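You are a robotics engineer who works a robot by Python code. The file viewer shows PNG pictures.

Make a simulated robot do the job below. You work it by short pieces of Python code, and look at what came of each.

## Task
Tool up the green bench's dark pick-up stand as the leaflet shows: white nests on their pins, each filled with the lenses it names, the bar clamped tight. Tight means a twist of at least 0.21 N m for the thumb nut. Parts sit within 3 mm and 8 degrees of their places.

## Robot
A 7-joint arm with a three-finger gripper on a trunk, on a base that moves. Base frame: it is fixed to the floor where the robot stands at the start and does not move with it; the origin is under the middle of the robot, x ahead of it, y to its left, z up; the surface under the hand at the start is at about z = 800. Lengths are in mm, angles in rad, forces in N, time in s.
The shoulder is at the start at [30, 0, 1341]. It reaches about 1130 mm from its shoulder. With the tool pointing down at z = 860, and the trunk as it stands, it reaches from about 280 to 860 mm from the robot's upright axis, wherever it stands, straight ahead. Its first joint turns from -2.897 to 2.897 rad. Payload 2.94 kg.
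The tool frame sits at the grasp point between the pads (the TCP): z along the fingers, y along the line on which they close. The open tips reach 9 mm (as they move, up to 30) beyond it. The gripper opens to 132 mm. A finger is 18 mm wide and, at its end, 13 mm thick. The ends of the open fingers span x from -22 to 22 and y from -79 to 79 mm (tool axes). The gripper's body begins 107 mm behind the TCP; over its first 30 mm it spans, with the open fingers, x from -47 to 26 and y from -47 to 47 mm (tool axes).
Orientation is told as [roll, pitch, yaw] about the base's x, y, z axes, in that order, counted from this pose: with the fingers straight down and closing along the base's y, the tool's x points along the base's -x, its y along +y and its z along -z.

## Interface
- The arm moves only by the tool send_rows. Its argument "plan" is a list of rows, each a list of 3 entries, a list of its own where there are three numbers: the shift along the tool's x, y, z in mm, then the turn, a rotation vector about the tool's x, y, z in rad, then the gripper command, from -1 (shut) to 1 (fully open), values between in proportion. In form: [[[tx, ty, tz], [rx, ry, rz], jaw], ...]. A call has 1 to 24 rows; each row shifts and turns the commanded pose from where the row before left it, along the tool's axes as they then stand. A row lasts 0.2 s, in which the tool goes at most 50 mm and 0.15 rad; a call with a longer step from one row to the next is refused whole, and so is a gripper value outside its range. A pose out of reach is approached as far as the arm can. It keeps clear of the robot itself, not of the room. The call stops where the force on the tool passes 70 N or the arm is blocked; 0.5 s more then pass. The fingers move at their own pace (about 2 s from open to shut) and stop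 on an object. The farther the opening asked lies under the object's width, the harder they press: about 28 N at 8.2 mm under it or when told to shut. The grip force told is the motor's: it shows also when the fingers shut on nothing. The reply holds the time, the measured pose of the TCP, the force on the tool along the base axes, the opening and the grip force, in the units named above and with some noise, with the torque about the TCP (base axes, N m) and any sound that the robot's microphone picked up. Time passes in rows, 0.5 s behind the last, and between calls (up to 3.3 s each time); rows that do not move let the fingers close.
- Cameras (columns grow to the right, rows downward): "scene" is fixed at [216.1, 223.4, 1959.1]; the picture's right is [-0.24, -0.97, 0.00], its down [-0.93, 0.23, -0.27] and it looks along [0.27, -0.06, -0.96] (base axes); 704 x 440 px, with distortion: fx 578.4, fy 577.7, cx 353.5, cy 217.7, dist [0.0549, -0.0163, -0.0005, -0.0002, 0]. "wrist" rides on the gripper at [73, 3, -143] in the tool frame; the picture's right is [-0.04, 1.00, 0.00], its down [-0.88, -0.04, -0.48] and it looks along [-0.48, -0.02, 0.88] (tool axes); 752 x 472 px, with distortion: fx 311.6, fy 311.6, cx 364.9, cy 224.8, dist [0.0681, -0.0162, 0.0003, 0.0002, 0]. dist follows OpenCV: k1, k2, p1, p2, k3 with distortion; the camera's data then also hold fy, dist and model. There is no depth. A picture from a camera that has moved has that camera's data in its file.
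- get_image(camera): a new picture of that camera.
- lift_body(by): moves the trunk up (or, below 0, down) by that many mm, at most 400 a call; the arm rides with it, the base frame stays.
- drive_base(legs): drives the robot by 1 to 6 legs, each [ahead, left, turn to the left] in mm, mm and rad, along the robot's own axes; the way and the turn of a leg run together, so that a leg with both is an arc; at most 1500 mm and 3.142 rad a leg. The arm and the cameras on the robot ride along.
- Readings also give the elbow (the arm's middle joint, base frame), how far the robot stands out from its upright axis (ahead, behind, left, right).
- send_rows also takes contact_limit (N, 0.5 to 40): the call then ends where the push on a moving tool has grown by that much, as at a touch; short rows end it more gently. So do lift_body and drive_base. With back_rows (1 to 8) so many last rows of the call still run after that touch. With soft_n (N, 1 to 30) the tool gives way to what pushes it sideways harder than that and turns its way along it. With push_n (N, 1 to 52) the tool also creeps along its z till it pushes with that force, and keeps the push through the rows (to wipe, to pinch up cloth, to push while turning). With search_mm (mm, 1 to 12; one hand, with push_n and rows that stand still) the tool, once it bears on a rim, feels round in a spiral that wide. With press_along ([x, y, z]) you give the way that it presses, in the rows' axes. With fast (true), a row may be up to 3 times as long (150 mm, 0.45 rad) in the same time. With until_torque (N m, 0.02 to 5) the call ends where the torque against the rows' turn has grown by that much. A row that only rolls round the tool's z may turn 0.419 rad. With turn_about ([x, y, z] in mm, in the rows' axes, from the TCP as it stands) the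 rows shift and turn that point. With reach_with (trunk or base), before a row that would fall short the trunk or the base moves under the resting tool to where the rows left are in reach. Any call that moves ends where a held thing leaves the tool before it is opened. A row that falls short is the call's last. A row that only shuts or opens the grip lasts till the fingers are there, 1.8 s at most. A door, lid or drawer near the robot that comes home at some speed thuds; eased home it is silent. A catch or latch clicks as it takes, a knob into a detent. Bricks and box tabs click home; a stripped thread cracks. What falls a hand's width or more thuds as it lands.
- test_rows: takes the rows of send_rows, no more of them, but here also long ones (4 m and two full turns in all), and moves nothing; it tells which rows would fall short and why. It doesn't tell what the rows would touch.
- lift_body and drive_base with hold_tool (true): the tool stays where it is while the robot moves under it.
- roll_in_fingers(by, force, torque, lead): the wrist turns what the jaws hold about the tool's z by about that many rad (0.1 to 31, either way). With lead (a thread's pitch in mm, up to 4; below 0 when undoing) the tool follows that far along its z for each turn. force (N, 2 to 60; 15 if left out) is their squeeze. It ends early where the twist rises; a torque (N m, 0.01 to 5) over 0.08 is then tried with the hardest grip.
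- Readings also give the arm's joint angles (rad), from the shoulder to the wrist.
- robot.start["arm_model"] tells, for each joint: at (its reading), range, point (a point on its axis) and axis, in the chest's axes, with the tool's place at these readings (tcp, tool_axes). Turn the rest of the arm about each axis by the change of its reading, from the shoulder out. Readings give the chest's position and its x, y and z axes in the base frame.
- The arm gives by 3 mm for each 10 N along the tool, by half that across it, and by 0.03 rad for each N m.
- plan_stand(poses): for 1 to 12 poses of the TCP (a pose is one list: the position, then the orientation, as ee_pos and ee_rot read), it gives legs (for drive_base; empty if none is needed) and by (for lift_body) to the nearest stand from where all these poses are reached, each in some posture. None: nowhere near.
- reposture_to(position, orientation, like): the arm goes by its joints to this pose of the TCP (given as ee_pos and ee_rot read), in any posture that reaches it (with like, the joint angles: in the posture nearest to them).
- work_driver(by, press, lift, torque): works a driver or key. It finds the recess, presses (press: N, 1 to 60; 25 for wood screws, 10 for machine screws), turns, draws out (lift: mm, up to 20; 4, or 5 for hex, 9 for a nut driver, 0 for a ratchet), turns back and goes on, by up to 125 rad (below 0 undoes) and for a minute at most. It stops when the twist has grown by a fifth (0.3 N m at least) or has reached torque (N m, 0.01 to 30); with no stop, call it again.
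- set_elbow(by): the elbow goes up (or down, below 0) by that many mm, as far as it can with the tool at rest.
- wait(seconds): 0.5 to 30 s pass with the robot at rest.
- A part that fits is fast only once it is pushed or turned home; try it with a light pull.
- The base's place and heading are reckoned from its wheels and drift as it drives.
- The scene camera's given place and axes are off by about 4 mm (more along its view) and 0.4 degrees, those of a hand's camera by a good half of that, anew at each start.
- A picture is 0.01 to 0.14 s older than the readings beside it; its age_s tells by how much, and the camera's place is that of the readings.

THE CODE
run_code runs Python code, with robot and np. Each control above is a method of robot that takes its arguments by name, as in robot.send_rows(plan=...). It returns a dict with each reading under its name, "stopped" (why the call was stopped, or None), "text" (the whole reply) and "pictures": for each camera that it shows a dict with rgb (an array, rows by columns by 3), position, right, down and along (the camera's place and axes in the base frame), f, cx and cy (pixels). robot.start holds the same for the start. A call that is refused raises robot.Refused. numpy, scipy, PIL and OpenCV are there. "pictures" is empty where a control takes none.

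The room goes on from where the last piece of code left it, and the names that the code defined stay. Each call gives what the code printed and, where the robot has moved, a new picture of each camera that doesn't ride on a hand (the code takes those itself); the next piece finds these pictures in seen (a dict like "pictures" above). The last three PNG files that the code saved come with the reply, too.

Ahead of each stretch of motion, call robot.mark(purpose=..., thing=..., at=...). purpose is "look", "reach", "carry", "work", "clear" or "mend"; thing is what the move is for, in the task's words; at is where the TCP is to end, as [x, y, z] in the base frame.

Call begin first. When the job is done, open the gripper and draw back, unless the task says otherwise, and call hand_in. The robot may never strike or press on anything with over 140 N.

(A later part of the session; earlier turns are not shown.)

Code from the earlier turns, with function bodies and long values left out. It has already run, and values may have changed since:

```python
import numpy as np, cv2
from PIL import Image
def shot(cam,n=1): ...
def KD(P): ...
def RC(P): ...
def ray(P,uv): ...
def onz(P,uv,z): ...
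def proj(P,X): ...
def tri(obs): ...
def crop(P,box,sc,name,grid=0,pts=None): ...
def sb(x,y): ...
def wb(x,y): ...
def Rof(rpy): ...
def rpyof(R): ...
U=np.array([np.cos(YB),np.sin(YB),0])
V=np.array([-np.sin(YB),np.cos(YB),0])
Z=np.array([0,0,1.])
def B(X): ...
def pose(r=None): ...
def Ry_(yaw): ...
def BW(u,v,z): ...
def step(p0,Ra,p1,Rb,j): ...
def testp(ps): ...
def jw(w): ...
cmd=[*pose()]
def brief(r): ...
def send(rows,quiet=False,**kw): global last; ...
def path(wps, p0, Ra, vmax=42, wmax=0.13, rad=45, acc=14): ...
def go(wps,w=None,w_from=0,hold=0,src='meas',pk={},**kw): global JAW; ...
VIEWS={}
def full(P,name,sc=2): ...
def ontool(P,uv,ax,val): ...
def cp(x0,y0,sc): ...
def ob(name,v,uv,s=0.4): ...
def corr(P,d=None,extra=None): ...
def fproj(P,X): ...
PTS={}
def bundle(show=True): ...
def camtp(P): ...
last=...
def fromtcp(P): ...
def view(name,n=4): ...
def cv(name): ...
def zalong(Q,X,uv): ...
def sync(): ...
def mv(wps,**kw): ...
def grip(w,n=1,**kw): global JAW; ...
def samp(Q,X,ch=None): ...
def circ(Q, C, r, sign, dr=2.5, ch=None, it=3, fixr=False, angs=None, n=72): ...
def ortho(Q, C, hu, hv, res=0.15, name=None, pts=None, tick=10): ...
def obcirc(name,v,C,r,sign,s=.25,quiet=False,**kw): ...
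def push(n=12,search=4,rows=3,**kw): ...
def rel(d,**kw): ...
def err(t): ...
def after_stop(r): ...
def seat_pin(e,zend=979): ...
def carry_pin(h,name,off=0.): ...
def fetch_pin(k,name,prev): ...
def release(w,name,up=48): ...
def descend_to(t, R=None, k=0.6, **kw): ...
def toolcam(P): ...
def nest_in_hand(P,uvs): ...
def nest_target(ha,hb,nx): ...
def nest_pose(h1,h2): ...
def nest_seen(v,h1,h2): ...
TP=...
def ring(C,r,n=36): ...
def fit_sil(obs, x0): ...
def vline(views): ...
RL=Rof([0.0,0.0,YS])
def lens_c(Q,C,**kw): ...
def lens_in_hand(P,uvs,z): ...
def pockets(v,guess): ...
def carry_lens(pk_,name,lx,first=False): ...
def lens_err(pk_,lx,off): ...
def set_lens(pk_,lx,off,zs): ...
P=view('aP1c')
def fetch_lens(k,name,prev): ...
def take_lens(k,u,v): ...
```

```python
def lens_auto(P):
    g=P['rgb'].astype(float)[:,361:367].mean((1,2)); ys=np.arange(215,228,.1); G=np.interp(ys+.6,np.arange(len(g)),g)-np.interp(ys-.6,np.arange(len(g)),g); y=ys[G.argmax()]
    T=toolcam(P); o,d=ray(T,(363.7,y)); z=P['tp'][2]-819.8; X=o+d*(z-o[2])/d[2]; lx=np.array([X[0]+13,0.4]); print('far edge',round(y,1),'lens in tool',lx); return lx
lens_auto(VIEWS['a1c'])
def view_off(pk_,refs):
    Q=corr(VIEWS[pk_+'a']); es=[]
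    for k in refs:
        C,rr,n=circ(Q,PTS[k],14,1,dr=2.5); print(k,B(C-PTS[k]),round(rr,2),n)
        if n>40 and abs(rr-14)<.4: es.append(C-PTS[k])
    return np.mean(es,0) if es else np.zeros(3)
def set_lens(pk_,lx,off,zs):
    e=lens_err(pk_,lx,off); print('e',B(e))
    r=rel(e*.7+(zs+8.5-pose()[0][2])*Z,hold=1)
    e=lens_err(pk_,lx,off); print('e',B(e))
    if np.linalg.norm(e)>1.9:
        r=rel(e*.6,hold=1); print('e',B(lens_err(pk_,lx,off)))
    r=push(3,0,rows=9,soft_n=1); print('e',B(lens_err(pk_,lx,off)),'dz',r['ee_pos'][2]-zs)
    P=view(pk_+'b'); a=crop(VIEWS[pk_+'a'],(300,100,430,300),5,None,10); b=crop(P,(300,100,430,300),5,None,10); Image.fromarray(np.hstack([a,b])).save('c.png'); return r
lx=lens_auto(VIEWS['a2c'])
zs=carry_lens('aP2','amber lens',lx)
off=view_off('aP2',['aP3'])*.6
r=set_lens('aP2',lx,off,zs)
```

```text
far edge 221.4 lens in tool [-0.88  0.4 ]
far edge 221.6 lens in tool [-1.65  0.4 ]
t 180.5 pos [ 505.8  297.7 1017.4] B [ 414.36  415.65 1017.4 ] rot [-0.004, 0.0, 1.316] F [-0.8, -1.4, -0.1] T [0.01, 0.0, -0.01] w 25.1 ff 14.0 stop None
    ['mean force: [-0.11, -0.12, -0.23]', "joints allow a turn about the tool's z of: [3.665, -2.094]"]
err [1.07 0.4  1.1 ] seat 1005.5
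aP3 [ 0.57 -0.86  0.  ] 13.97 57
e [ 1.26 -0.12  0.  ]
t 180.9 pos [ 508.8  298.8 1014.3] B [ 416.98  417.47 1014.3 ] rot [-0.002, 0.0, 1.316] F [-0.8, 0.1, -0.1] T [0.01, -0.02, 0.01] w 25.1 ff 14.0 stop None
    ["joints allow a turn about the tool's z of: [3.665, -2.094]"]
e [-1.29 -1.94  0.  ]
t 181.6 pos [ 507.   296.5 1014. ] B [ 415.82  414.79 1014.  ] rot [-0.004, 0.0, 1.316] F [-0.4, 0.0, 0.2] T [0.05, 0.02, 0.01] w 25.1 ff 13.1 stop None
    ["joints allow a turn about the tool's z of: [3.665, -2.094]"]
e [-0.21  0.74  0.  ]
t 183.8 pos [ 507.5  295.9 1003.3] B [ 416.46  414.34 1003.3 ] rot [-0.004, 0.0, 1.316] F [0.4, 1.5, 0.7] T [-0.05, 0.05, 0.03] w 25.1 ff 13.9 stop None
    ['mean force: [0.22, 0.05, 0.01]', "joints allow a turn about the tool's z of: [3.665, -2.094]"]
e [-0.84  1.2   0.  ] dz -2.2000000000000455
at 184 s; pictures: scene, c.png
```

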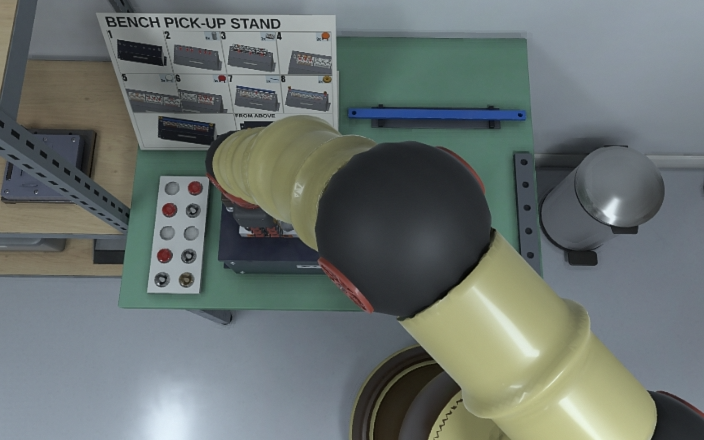

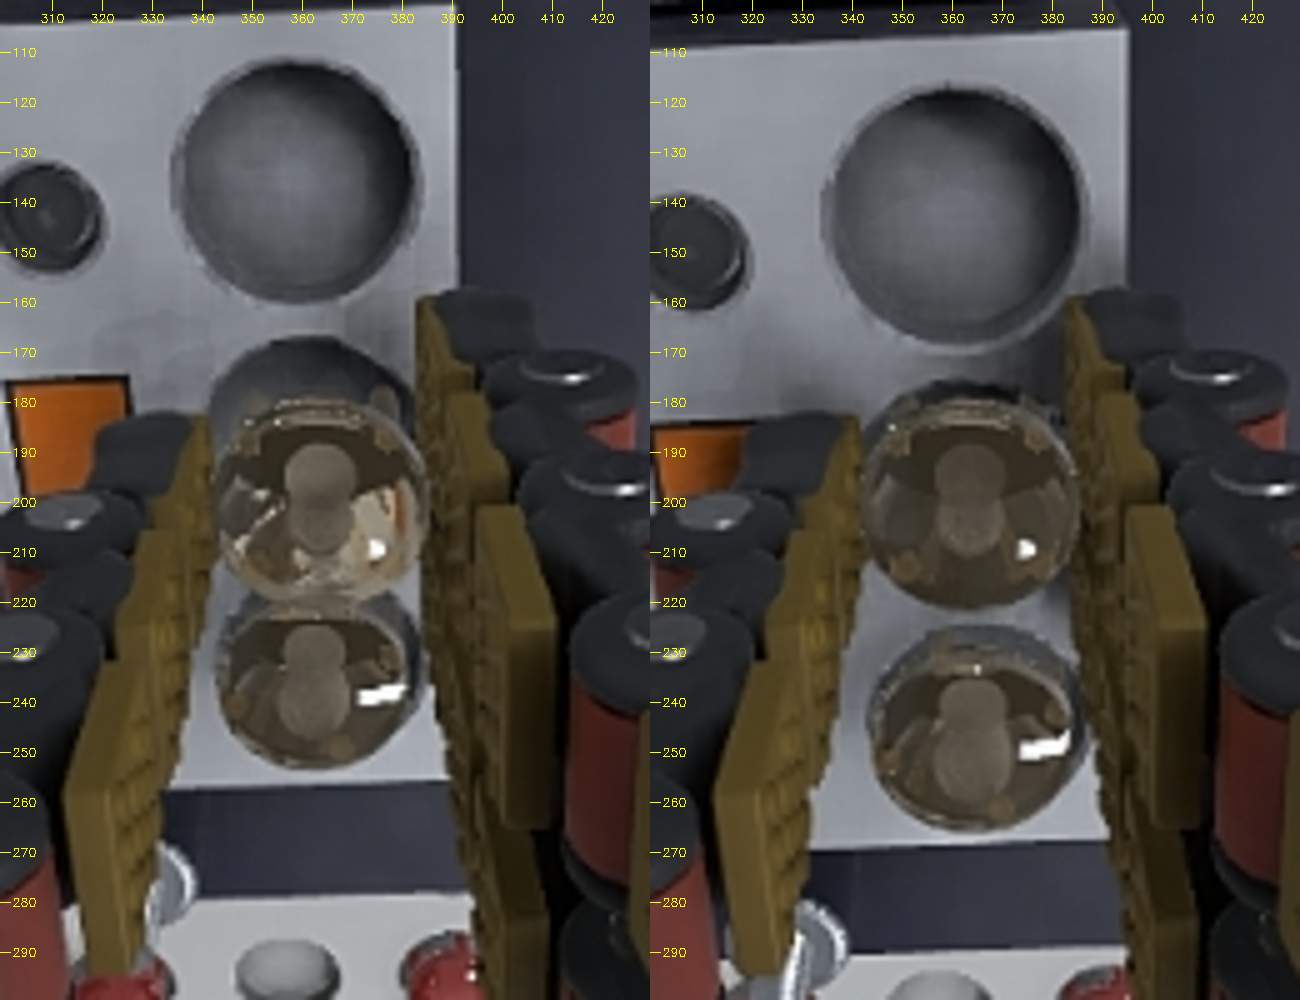

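```python
fetch_lens('a3','amber lens','amber lens')
```

```text
t 187.9 pos [478.3 495.2 867.9] B [337.93 599.83 867.9 ] rot [0.0, 0.002, 1.326] F [0.5, -0.7, 0.3] T [0.01, -0.02, 0.03] w 34.9 ff 0.1 stop None
    ['mean force: [0.27, 0.2, -0.04]', "joints allow a turn about the tool's z of: [3.491, -2.443]"]
at 188 s; pictures: scene, a.png, b.png
```

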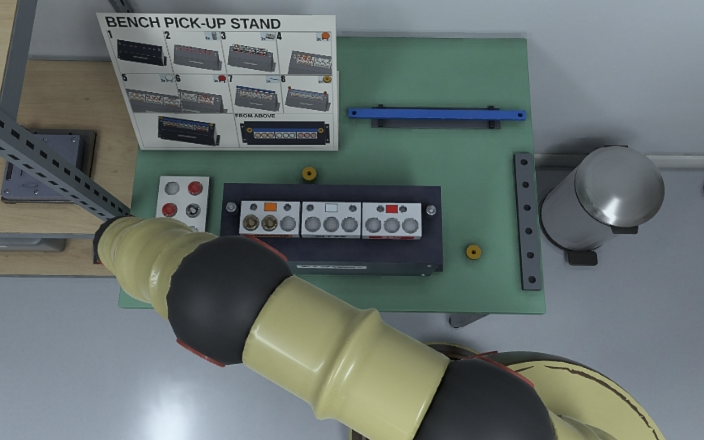

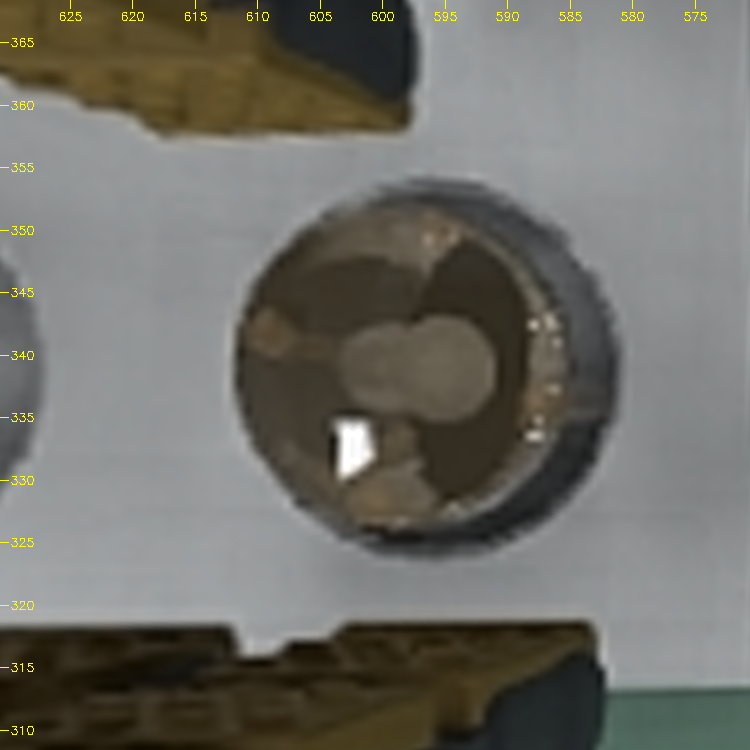

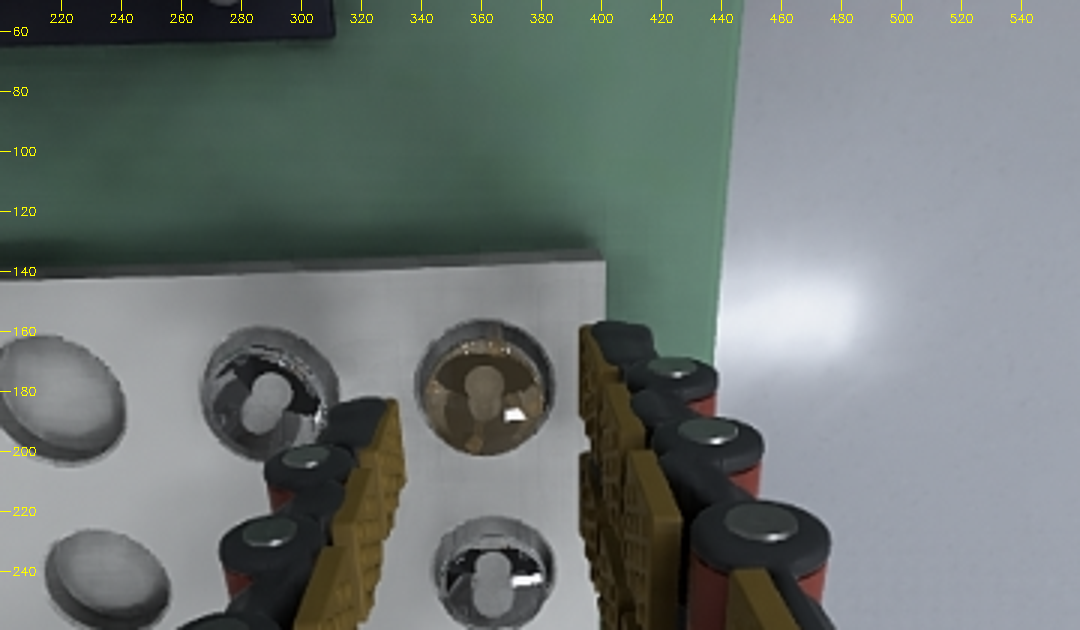

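```python
def set_lens(pk_,lx,off,zs):
    e=lens_err(pk_,lx,off); print('e',B(e))
    r=rel(e*.5+(zs+8.5-pose()[0][2])*Z,hold=1)
    e=lens_err(pk_,lx,off); print('e',B(e))
    if np.linalg.norm(e)>2.2:
        r=rel(e*.4,hold=1); print('e',B(lens_err(pk_,lx,off)))
    r=push(3,0,rows=9,soft_n=1); print('e',B(lens_err(pk_,lx,off)),'dz',r['ee_pos'][2]-zs)
    P=view(pk_+'b'); a=crop(VIEWS[pk_+'a'],(300,100,430,300),5,None,10); b=crop(P,(300,100,430,300),5,None,10); Image.fromarray(np.hstack([a,b])).save('c.png'); return r
def do_lens(k,u,v,pk_,refs,name):
    r=take_lens(k,u,v)
    if not(24<r['width']<26.3 and r['finger_force']>6): print('check grip'); return
    lx=lens_auto(VIEWS[k+'c'])
    if abs(lx[0]+.7)>2.5: print('check lens'); return
    zs=carry_lens(pk_,name,lx)
    if not(24<last['width']<26.3): print('check hold'); return
    off=view_off(pk_,refs)*.6
    return set_lens(pk_,lx,off,zs)
r=do_lens('a3',339,598.9,'aP3',['cP1','cP2'],'amber lens')
```

```text
t 189.2 pos [479.5 494.  842.7] B [339.4  598.97 842.7 ] rot [-0.002, 0.0, 1.326] F [0.5, 0.7, 0.1] T [0.02, 0.02, 0.02] w 34.9 ff 0.1 stop None
    ["joints allow a turn about the tool's z of: [3.491, -2.443]"]
t 191.0 pos [479.6 493.8 842.7] B [339.54 598.8  842.7 ] rot [0.0, 0.004, 1.326] F [0.2, -0.2, 0.8] T [-0.02, 0.0, 0.02] w 25.0 ff 10.5 stop None
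    ['mean force: [-0.04, -0.04, 0.19]', "joints allow a turn about the tool's z of: [3.491, -2.443]"]
far edge 219.4 lens in tool [0.32 0.4 ]
t 194.6 pos [ 499.6  271.8 1020.2] B [ 414.89  389.03 1020.2 ] rot [0.0, 0.002, 1.326] F [-0.5, 0.0, 0.0] T [-0.02, 0.02, 0.0] w 25.0 ff 10.7 stop None
    ['mean force: [-0.12, -0.12, -0.06]', "joints allow a turn about the tool's z of: [3.665, -2.094]"]
err [ 0.44 -3.29 -2.6 ] seat 1004.6
cP1 [0.25 3.15 0.  ] 14.04 59
cP2 [0.07 2.86 0.  ] 13.99 64
e [ 0.54 -1.41  0.  ]
t 195.1 pos [ 499.1  269.3 1013.9] B [ 415.04  386.48 1013.9 ] rot [0.002, 0.004, 1.326] F [-0.5, 0.0, 0.0] T [-0.02, -0.01, 0.02] w 25.0 ff 10.2 stop None
    ["joints allow a turn about the tool's z of: [3.665, -2.094]"]
e [0.47 1.21 0.  ]
t 197.0 pos [ 498.8  270.  1004.9] B [ 414.57  387.08 1004.9 ] rot [0.0, 0.004, 1.326] F [0.1, -0.9, 3.9] T [-0.05, 0.05, 0.03] w 25.0 ff 10.2 stop None
    ['mean force: [0.26, -0.26, 0.19]', "joints allow a turn about the tool's z of: [3.665, -2.094]"]
e [0.86 0.6  0.  ] dz 0.2999999999999545
at 197 s; pictures: scene, a.png, c.png
```

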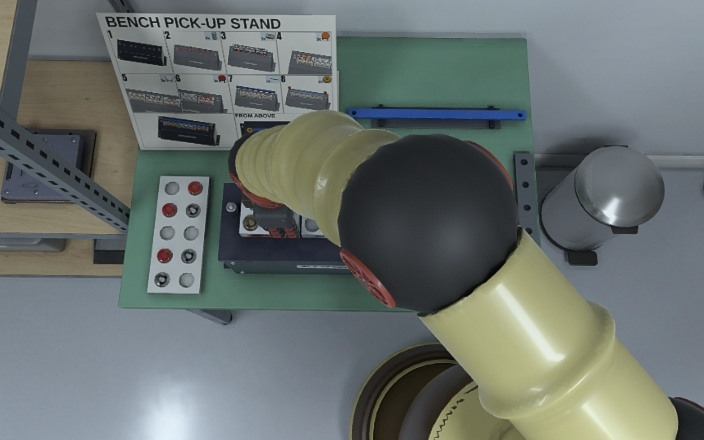

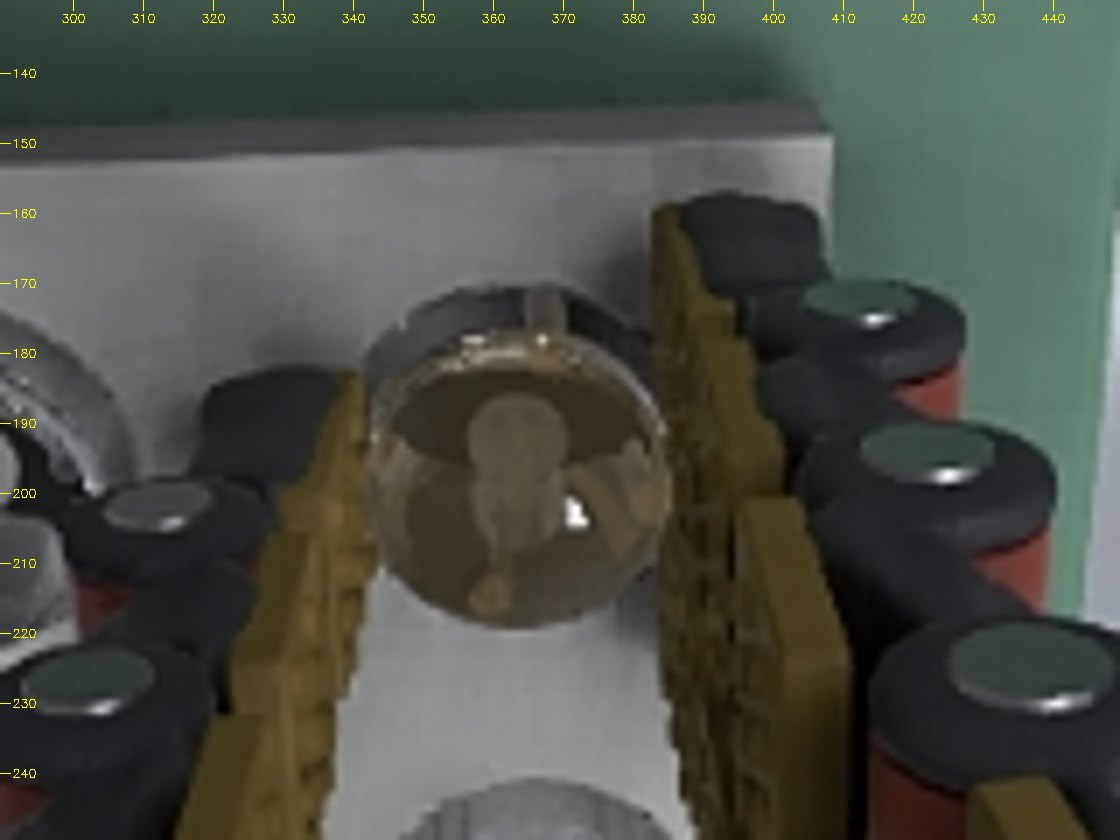

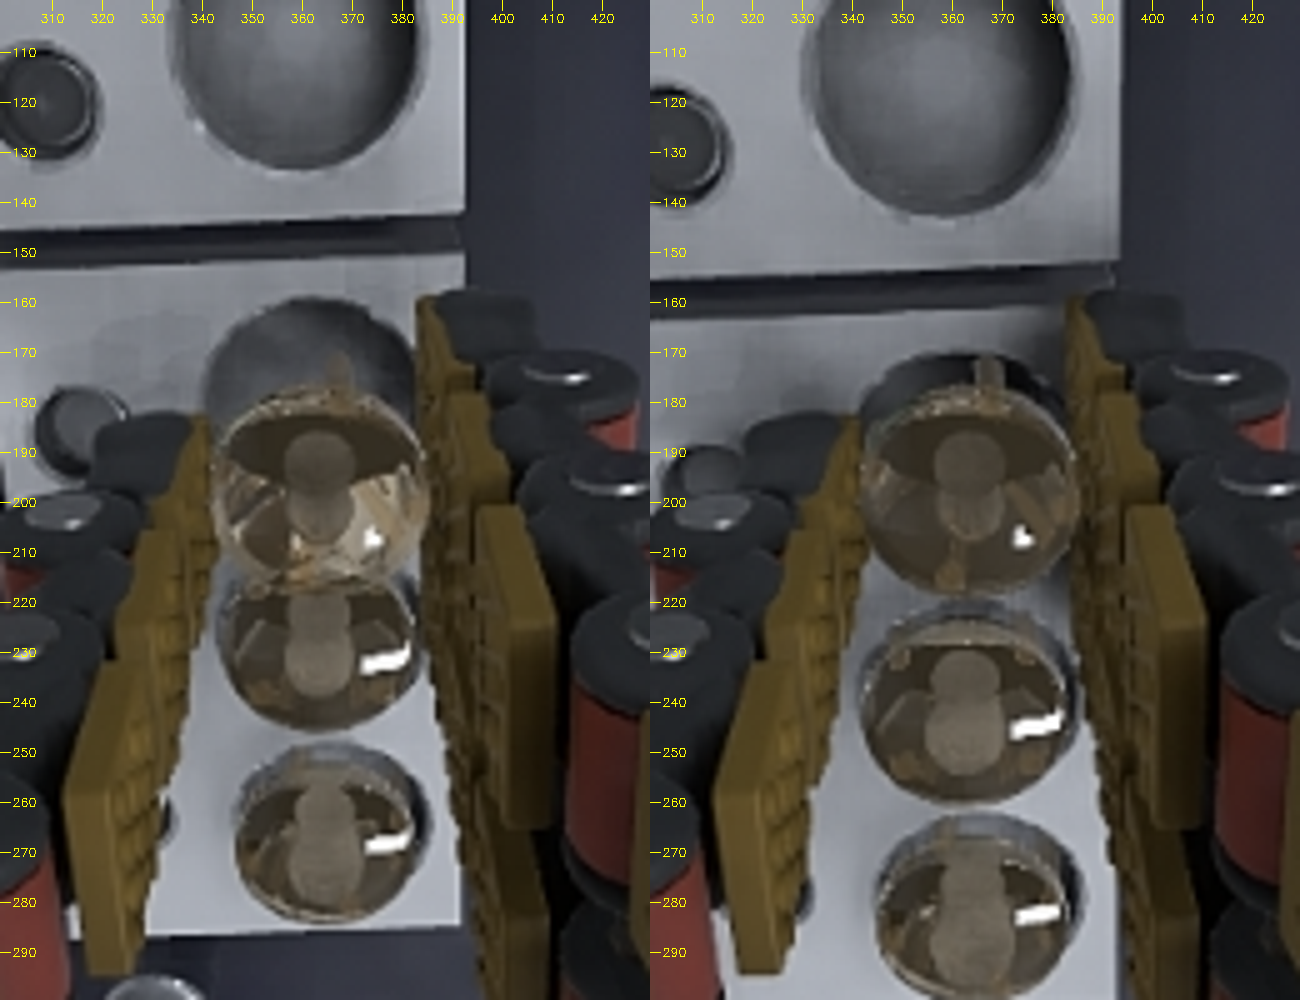

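```python
def seen_pockets(ks,vs):
    for k in ks:
        Cs=[]
        for v in vs:
            Q=corr(VIEWS[v]); uv=fproj(Q,PTS[k][None])[0]
            if 25<uv[1]<150:
                C,rr,n=circ(Q,PTS[k]+1.2*V,14,1,dr=3)
                if n>45 and abs(rr-14)<.3: Cs.append(C); print(k,v,B(C))
seen_pockets(['cP1','cP2','cP3','aP3'],['ambc','ambd','aP1a','aP1b','aP1c','aP2a','aP2b','aP3a','aP3b'])
for k in('cP1','cP2','cP3'): PTS[k]=PTS[k]+1.5*V+0.3*U
fetch_lens('c1','clear lens','amber lens')
```

```text
cP1 ambc [415.7  341.35 973.3 ]
cP1 ambd [414.98 341.86 973.3 ]
cP1 aP2a [415.75 341.   973.3 ]
cP1 aP2b [416.52 340.41 973.3 ]
cP1 aP3a [415.47 342.44 973.3 ]
cP1 aP3b [415.59 342.19 973.3 ]
cP2 aP3a [415.61 309.86 973.3 ]
cP2 aP3b [415.82 309.6  973.3 ]
aP3 aP1a [416.3  385.01 973.29]
aP3 aP1b [413.81 385.4  973.29]
aP3 aP1c [413.72 385.11 973.29]
aP3 aP2a [415.5  384.53 973.29]
aP3 aP2b [416.31 383.73 973.29]
t 201.7 pos [615.5 458.5 867.8] B [479.95 598.92 867.8 ] rot [0.001, -0.002, 1.316] F [-0.7, 0.7, 1.0] T [0.03, 0.02, -0.01] w 35.0 ff 0.1 stop None
    ['mean force: [-0.05, -0.1, 0.1]', "joints allow a turn about the tool's z of: [3.665, -2.269]"]
at 202 s; pictures: scene, a.png, b.png
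```

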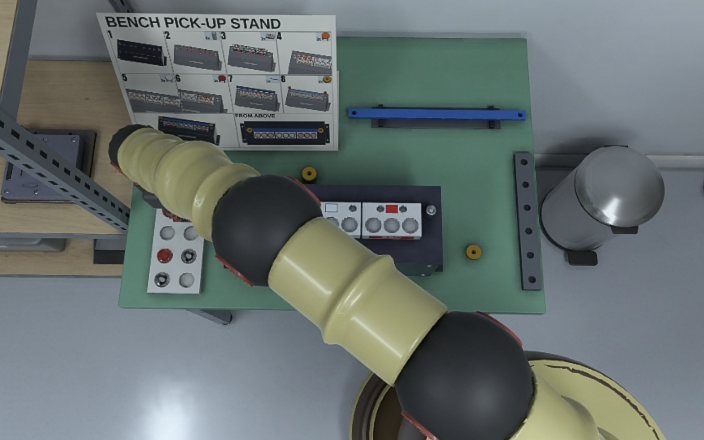

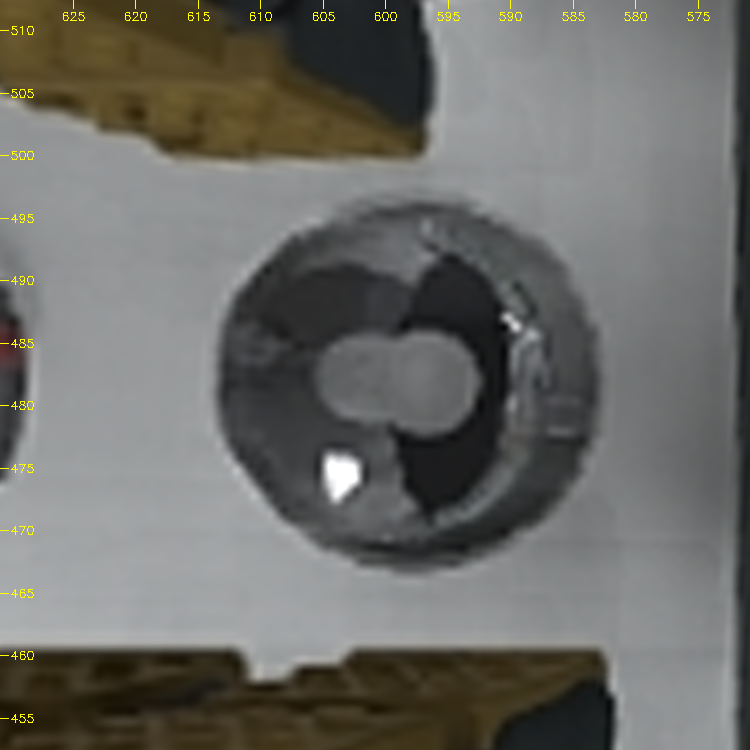

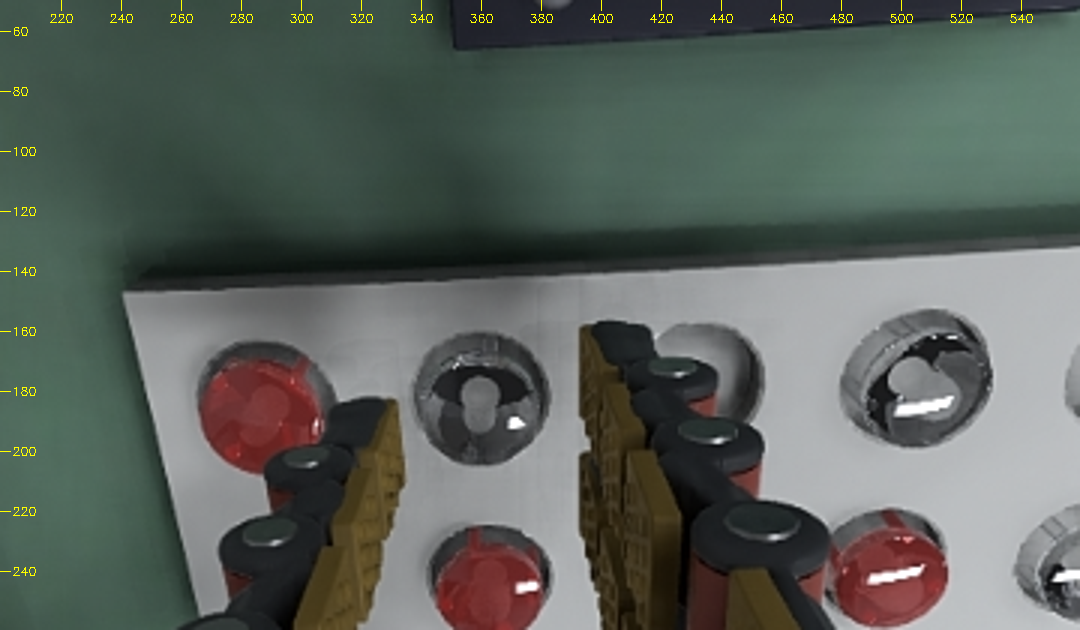

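```python
for k in('cP1','cP2','cP3'): PTS[k]=PTS[k]+0.6*V
r=do_lens('c1',482.2,600.5,'cP1',['cP2','cP3'],'clear lens')
```

```text
t 203.1 pos [618.1 458.7 843.9] B [482.42 599.77 843.9 ] rot [0.003, -0.002, 1.316] F [0.1, -0.9, 0.1] T [0.01, 0.0, 0.01] w 35.0 ff 0.1 stop None
    ["joints allow a turn about the tool's z of: [3.665, -2.269]"]
t 204.9 pos [619.3 459.6 844.7] B [483.35 600.95 844.7 ] rot [0.003, -0.001, 1.316] F [0.1, 0.9, -0.5] T [0.03, 0.0, 0.01] w 24.7 ff 11.2 stop None
    ['mean force: [0.08, -0.2, 0.02]', "joints allow a turn about the tool's z of: [3.665, -2.269]"]
far edge 218.6 lens in tool [-0.17  0.4 ]
t 208.9 pos [ 488.3  223.9 1020.6] B [ 416.04  339.82 1020.6 ] rot [0.003, -0.001, 1.316] F [-0.9, -0.3, 0.9] T [-0.03, 0.0, 0.02] w 24.7 ff 11.7 stop None
    ['mean force: [0.14, -0.12, -0.34]', "joints allow a turn about the tool's z of: [3.84, -2.094]"]
err [-0.12  1.4  -1.  ] seat 1006.6
cP2 [0.21 0.2  0.  ] 14.05 57
cP3 [ 0.14 -0.01  0.  ] 13.94 71
e [0.1  1.41 0.  ]
t 209.6 pos [ 488.6  224.8 1013.7] B [ 416.1   340.77 1013.7 ] rot [0.003, -0.001, 1.316] F [0.0, 0.3, -0.2] T [0.01, -0.01, 0.02] w 24.7 ff 11.3 stop None
    ["joints allow a turn about the tool's z of: [3.84, -2.094]"]
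e [0.04 0.47 0.  ]
t 211.6 pos [ 487.6  224.6 1005.5] B [ 415.18  340.33 1005.5 ] rot [0.003, -0.001, 1.316] F [-0.8, -1.2, 5.3] T [-0.01, 0.03, 0.03] w 24.7 ff 11.0 stop None
    ['mean force: [0.11, -0.17, 0.35]', "joints allow a turn about the tool's z of: [3.84, -2.094]"]
e [0.95 0.91 0.  ] dz -1.1000000000000227
at 212 s; pictures: scene, a.png, c.png
```

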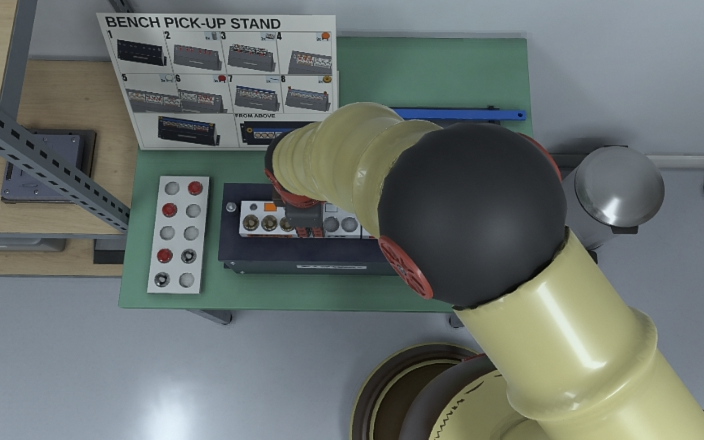

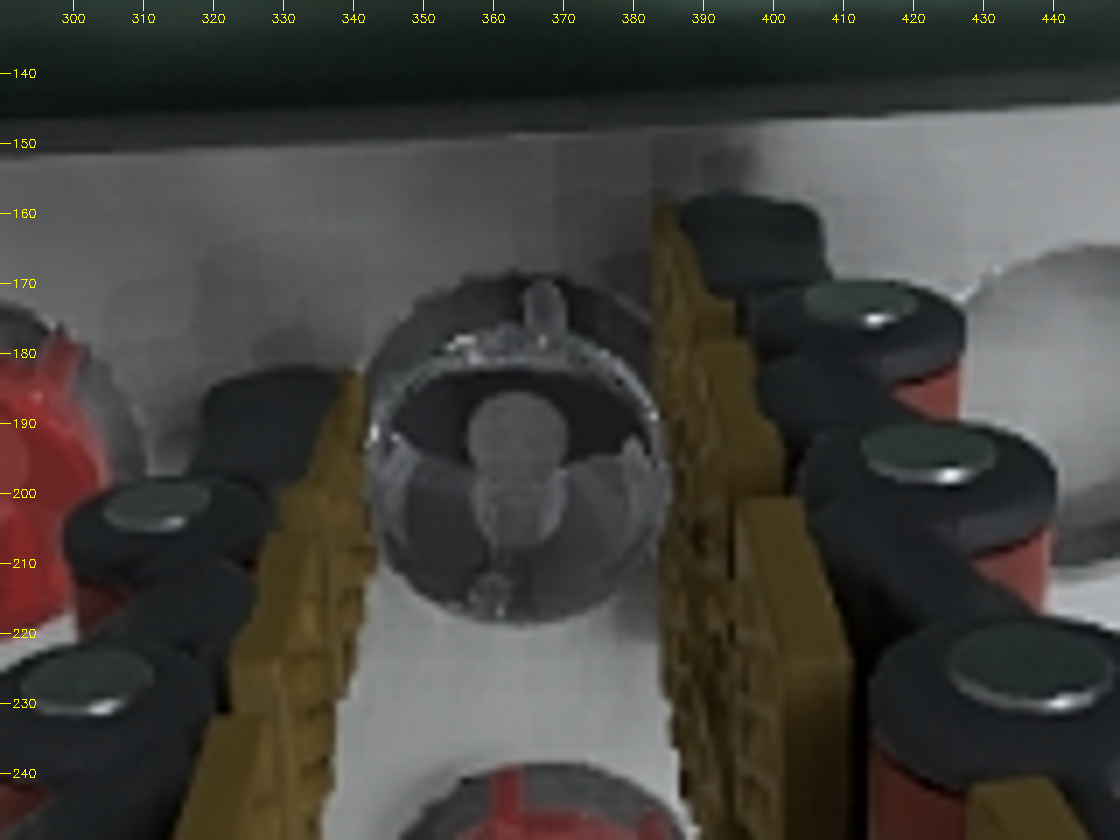

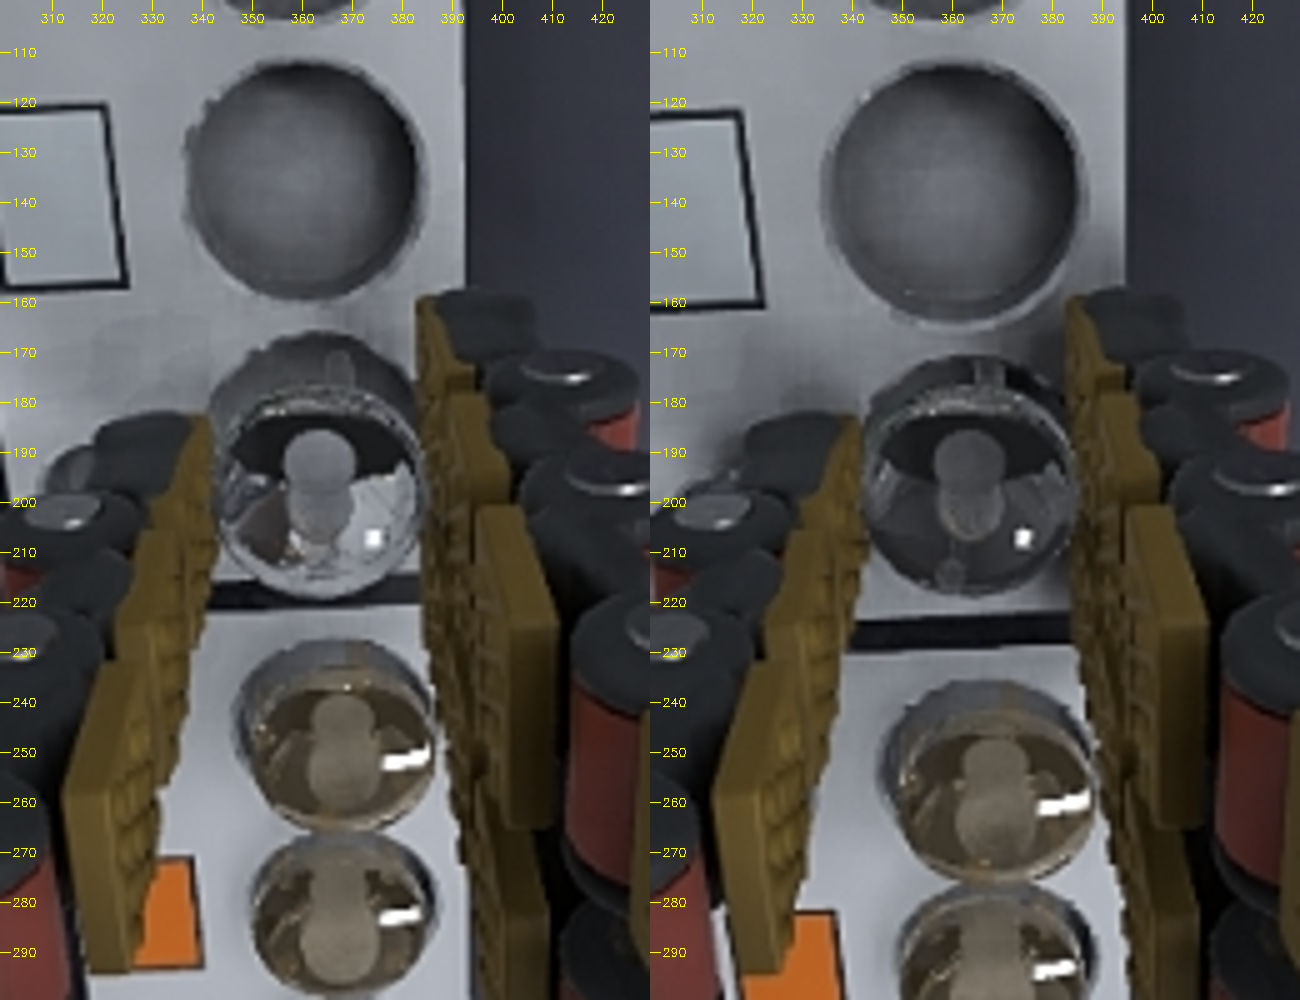

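```python
def lens_seen(k):
    Q=corr(VIEWS[k+'a']); C,rr,n=circ(Q,[*(TP[k]+0.8*V)[:2],819.8],13,1,dr=3,fixr=True,angs=np.linspace(np.pi/2-1,np.pi/2+1,40),it=4); print(k,'seen',B(C),n); return B(C),n
for k in('a1','a2','a3','c1'): lens_seen(k)
def cycle(k,pk_,refs,name,prev):
    fetch_lens(k,name,prev); b,n=lens_seen(k)
    if n<25 or np.linalg.norm((b-B(TP[k]))[:2])>3.5: print('check lens place'); return
    return do_lens(k,b[0],b[1],pk_,refs,name)
r=cycle('c2','cP2',['cP3'],'clear lens','clear lens')
```

```text
a1 seen [530.13 649.12 819.8 ] 36
a2 seen [434.07 648.59 819.8 ] 20
a3 seen [339.09 599.04 819.8 ] 38
c1 seen [482.12 600.67 819.8 ] 38
t 216.3 pos [522.2 485.  869.5] B [382.98 601.03 869.5 ] rot [-0.004, -0.006, 1.326] F [0.5, 0.0, -0.5] T [0.0, -0.01, -0.02] w 35.2 ff 0.1 stop None
    ['mean force: [0.09, -0.05, -0.12]', "joints allow a turn about the tool's z of: [3.491, -2.443]"]
c2 seen [386.1  599.94 819.8 ] 36
t 217.7 pos [527.2 484.1 843.2] B [388.05 601.42 843.2 ] rot [-0.002, -0.006, 1.326] F [-0.1, 0.1, 0.6] T [0.01, -0.01, 0.01] w 35.2 ff 0.0 stop None
    ["joints allow a turn about the tool's z of: [3.491, -2.443]"]
t 218.8 pos [525.2 483.  843.5] B [386.39 599.85 843.5 ] rot [-0.002, -0.004, 1.326] F [0.0, 0.3, 0.3] T [-0.01, -0.03, 0.01] w 24.8 ff 11.2 stop None
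    ['mean force: [-0.12, -0.1, -0.02]', "joints allow a turn about the tool's z of: [3.491, -2.443]"]
far edge 218.4 lens in tool [0.58 0.4 ]
t 222.6 pos [ 481.   194.3 1019.2] B [ 416.44  309.34 1019.2 ] rot [-0.004, -0.006, 1.326] F [-0.4, 0.2, 0.1] T [0.0, 0.0, 0.04] w 24.8 ff 11.3 stop None
    ['mean force: [0.21, 0.42, -0.03]', "joints allow a turn about the tool's z of: [3.84, -2.094]"]
err [-0.2   0.33 -0.8 ] seat 1005.4
cP3 [ 0.02 -0.9   0.  ] 14.1 58
e [-0.34 -0.43  0.  ]
t 223.1 pos [ 480.   195.5 1013.5] B [ 415.17  310.25 1013.5 ] rot [-0.002, -0.004, 1.326] F [-0.8, -0.2, -0.5] T [0.0, 0.01, -0.02] w 24.8 ff 10.7 stop None
    ["joints allow a turn about the tool's z of: [3.84, -2.094]"]
e [ 1.01 -1.26  0.  ]
t 225.1 pos [ 481.6  195.9 1004.9] B [ 416.62  311.04 1004.9 ] rot [-0.002, -0.004, 1.326] F [-0.8, -0.6, 4.6] T [0.0, 0.02, 0.01] w 24.8 ff 10.5 stop None
    ['mean force: [0.17, -0.5, 0.41]', "joints allow a turn about the tool's z of: [3.84, -2.094]"]
e [-0.44 -2.06  0.  ] dz -0.5
at 225 s; pictures: scene, b.png, a.png, c.png
```

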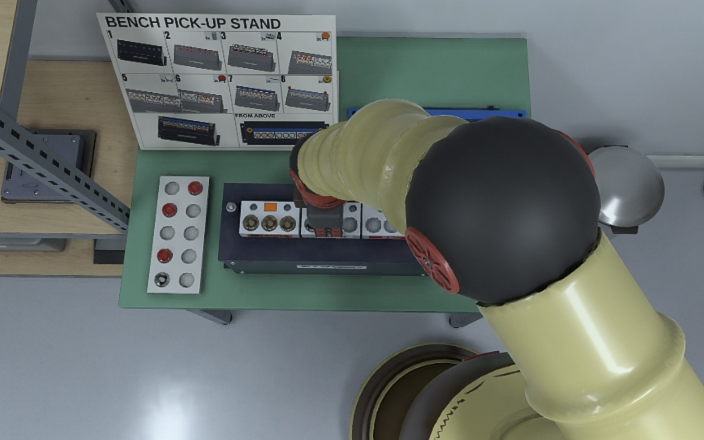

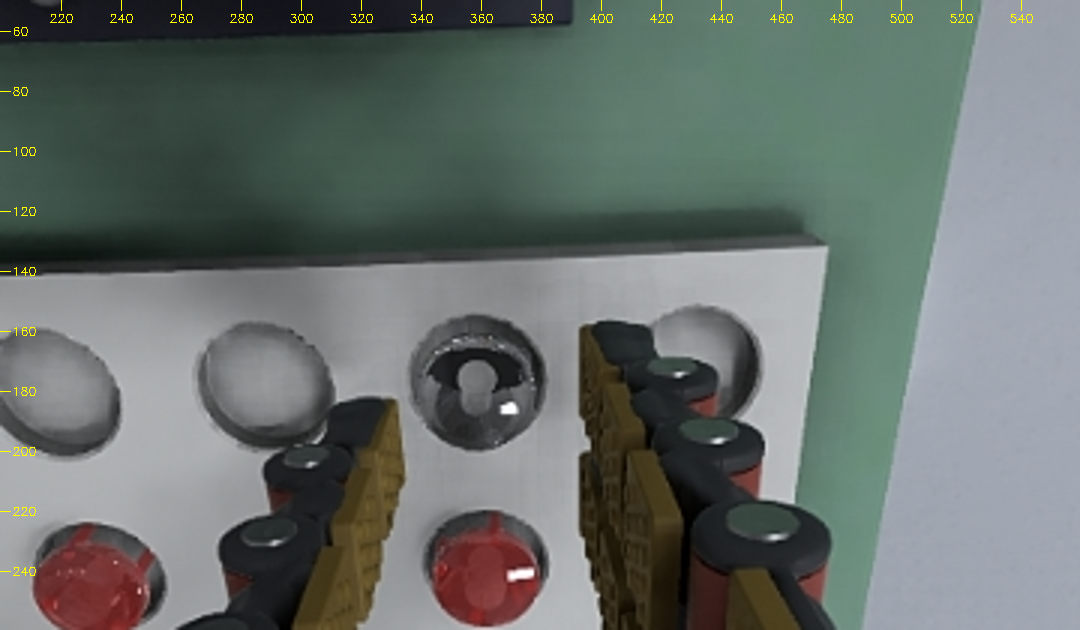

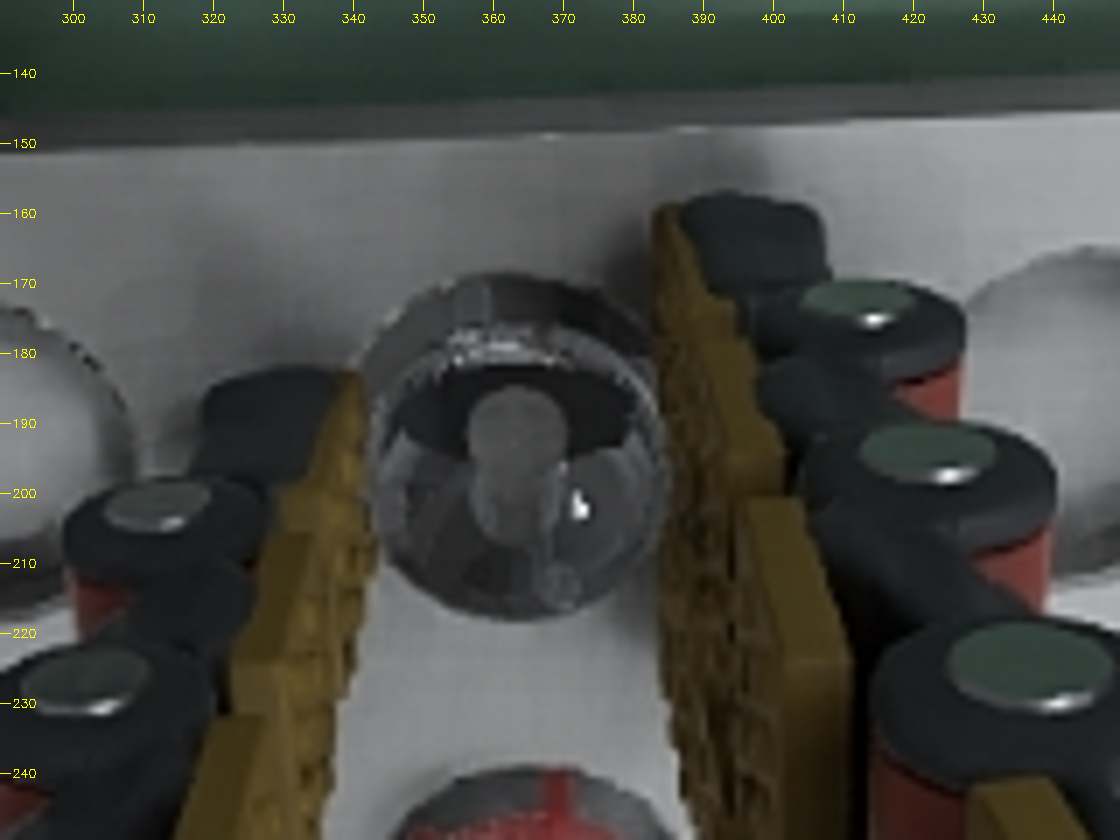

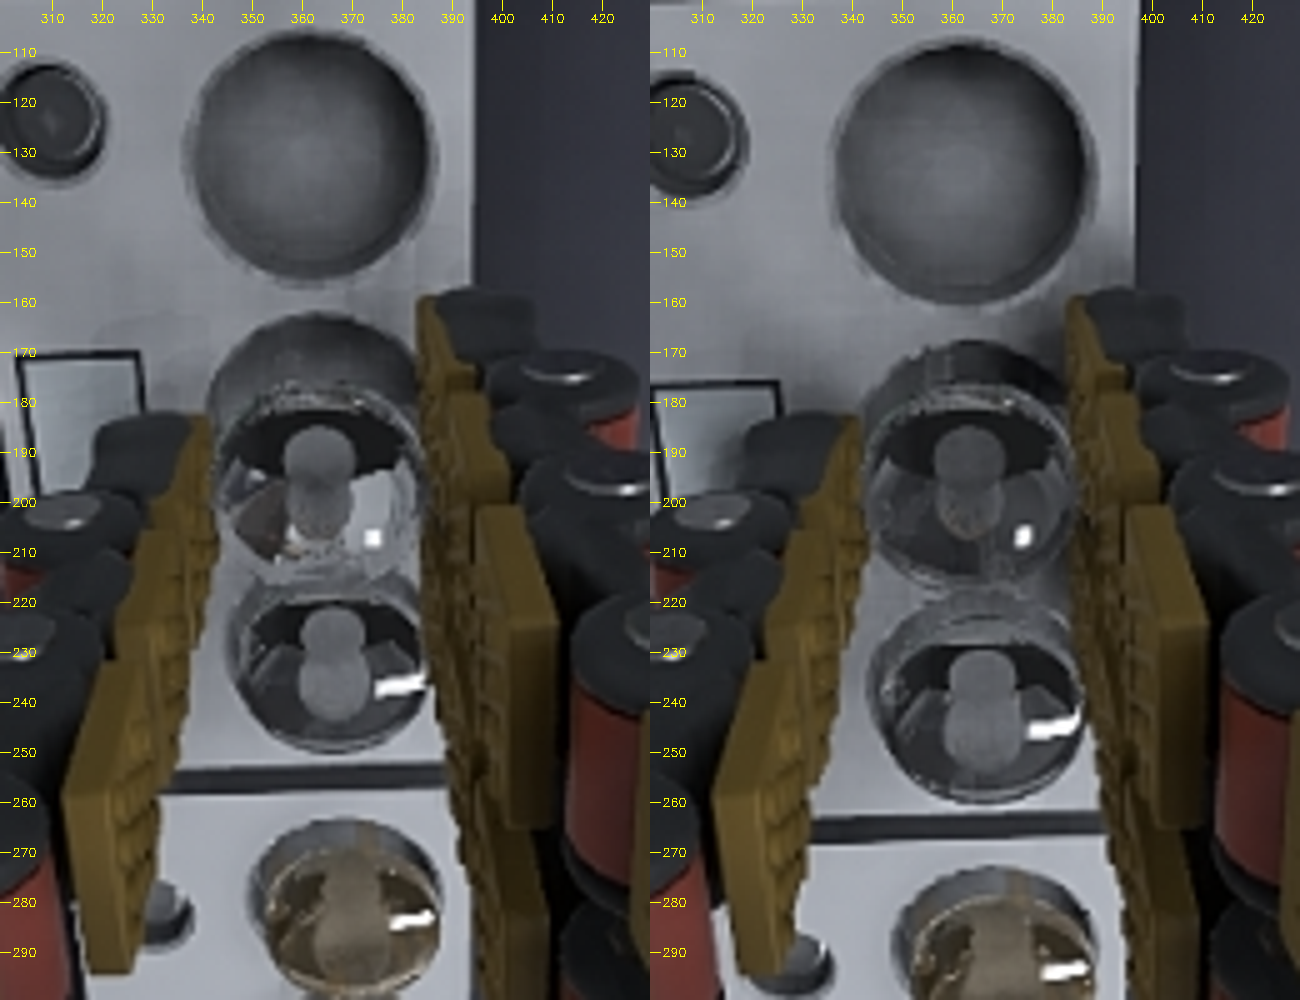

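```python
seen_pockets(['rP1','rP2'],['clrc','clrd','cP2a','cP2b'])
for k in('rP1','rP2','rP3'): PTS[k]=PTS[k]+0.7*V-0.5*U
r=cycle('c3','cP3',['rP1'],'clear lens','clear lens')
```

```text
rP1 clrc [415.01 233.92 973.3 ]
rP1 clrd [416.16 233.18 973.3 ]
rP1 cP2a [416.11 233.5  973.3 ]
rP1 cP2b [416.27 233.96 973.3 ]
t 230.2 pos [492.3 544.4 866.3] B [339.07 650.97 866.3 ] rot [0.001, 0.0, 1.316] F [0.2, 0.0, -1.0] T [-0.01, -0.01, -0.01] w 34.8 ff 0.0 stop None
    ['mean force: [0.11, -0.17, -0.16]', "joints allow a turn about the tool's z of: [3.316, -2.443]"]
c3 seen [338.21 647.49 819.8 ] 37
t 231.6 pos [490.6 540.3 844.3] B [338.46 646.57 844.3 ] rot [0.001, -0.002, 1.316] F [-0.5, -0.7, -0.4] T [0.0, 0.01, -0.02] w 34.8 ff 0.1 stop None
    ["joints allow a turn about the tool's z of: [3.316, -2.443]"]
t 232.7 pos [493.5 539.8 844.5] B [341.39 646.82 844.5 ] rot [0.001, 0.0, 1.316] F [0.3, 0.0, -0.4] T [0.01, -0.01, 0.04] w 24.6 ff 11.7 stop None
    ['mean force: [0.03, 0.06, 0.06]', "joints allow a turn about the tool's z of: [3.316, -2.443]"]
far edge 219.4 lens in tool [-0.61  0.4 ]
t 237.2 pos [ 470.8  159.4 1020. ] B [ 415.37  273.   1020.  ] rot [0.001, 0.0, 1.316] F [0.3, -0.1, 0.2] T [0.0, 0.03, -0.01] w 24.6 ff 11.3 stop None
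    ['mean force: [0.27, 0.01, -0.13]', "joints allow a turn about the tool's z of: [3.84, -1.92]"]
err [ 1.11  3.2  -0.6 ] seat 1006.4
rP1 [-0.17 -0.12  0.  ] 13.98 59
e [1.04 3.13 0.  ]
t 237.9 pos [ 470.2  160.9 1014.3] B [ 414.41  274.3  1014.3 ] rot [0.001, 0.0, 1.316] F [-0.4, -0.2, -0.3] T [0.01, 0.0, 0.01] w 24.6 ff 11.2 stop None
    ["joints allow a turn about the tool's z of: [3.84, -1.92]"]
e [2.   1.83 0.  ]
t 238.3 pos [ 473.6  162.7 1014.6] B [ 417.25  276.9  1014.6 ] rot [0.001, 0.0, 1.316] F [-0.2, 0.3, -0.7] T [0.02, -0.01, 0.0] w 24.6 ff 10.8 stop None
    ["joints allow a turn about the tool's z of: [3.84, -1.92]"]
e [-0.84 -0.77  0.  ]
t 240.5 pos [ 473.5  162.8 1005.7] B [ 417.13  276.97 1005.7 ] rot [0.001, 0.0, 1.316] F [0.8, -0.2, -1.2] T [0.01, -0.04, -0.01] w 24.6 ff 11.5 stop None
    ['mean force: [0.05, 0.1, -0.35]', "joints allow a turn about the tool's z of: [3.84, -1.92]"]
e [-0.71 -0.84  0.  ] dz -0.6999999999999318
at 241 s; pictures: scene, b.png, a.png, c.png
```

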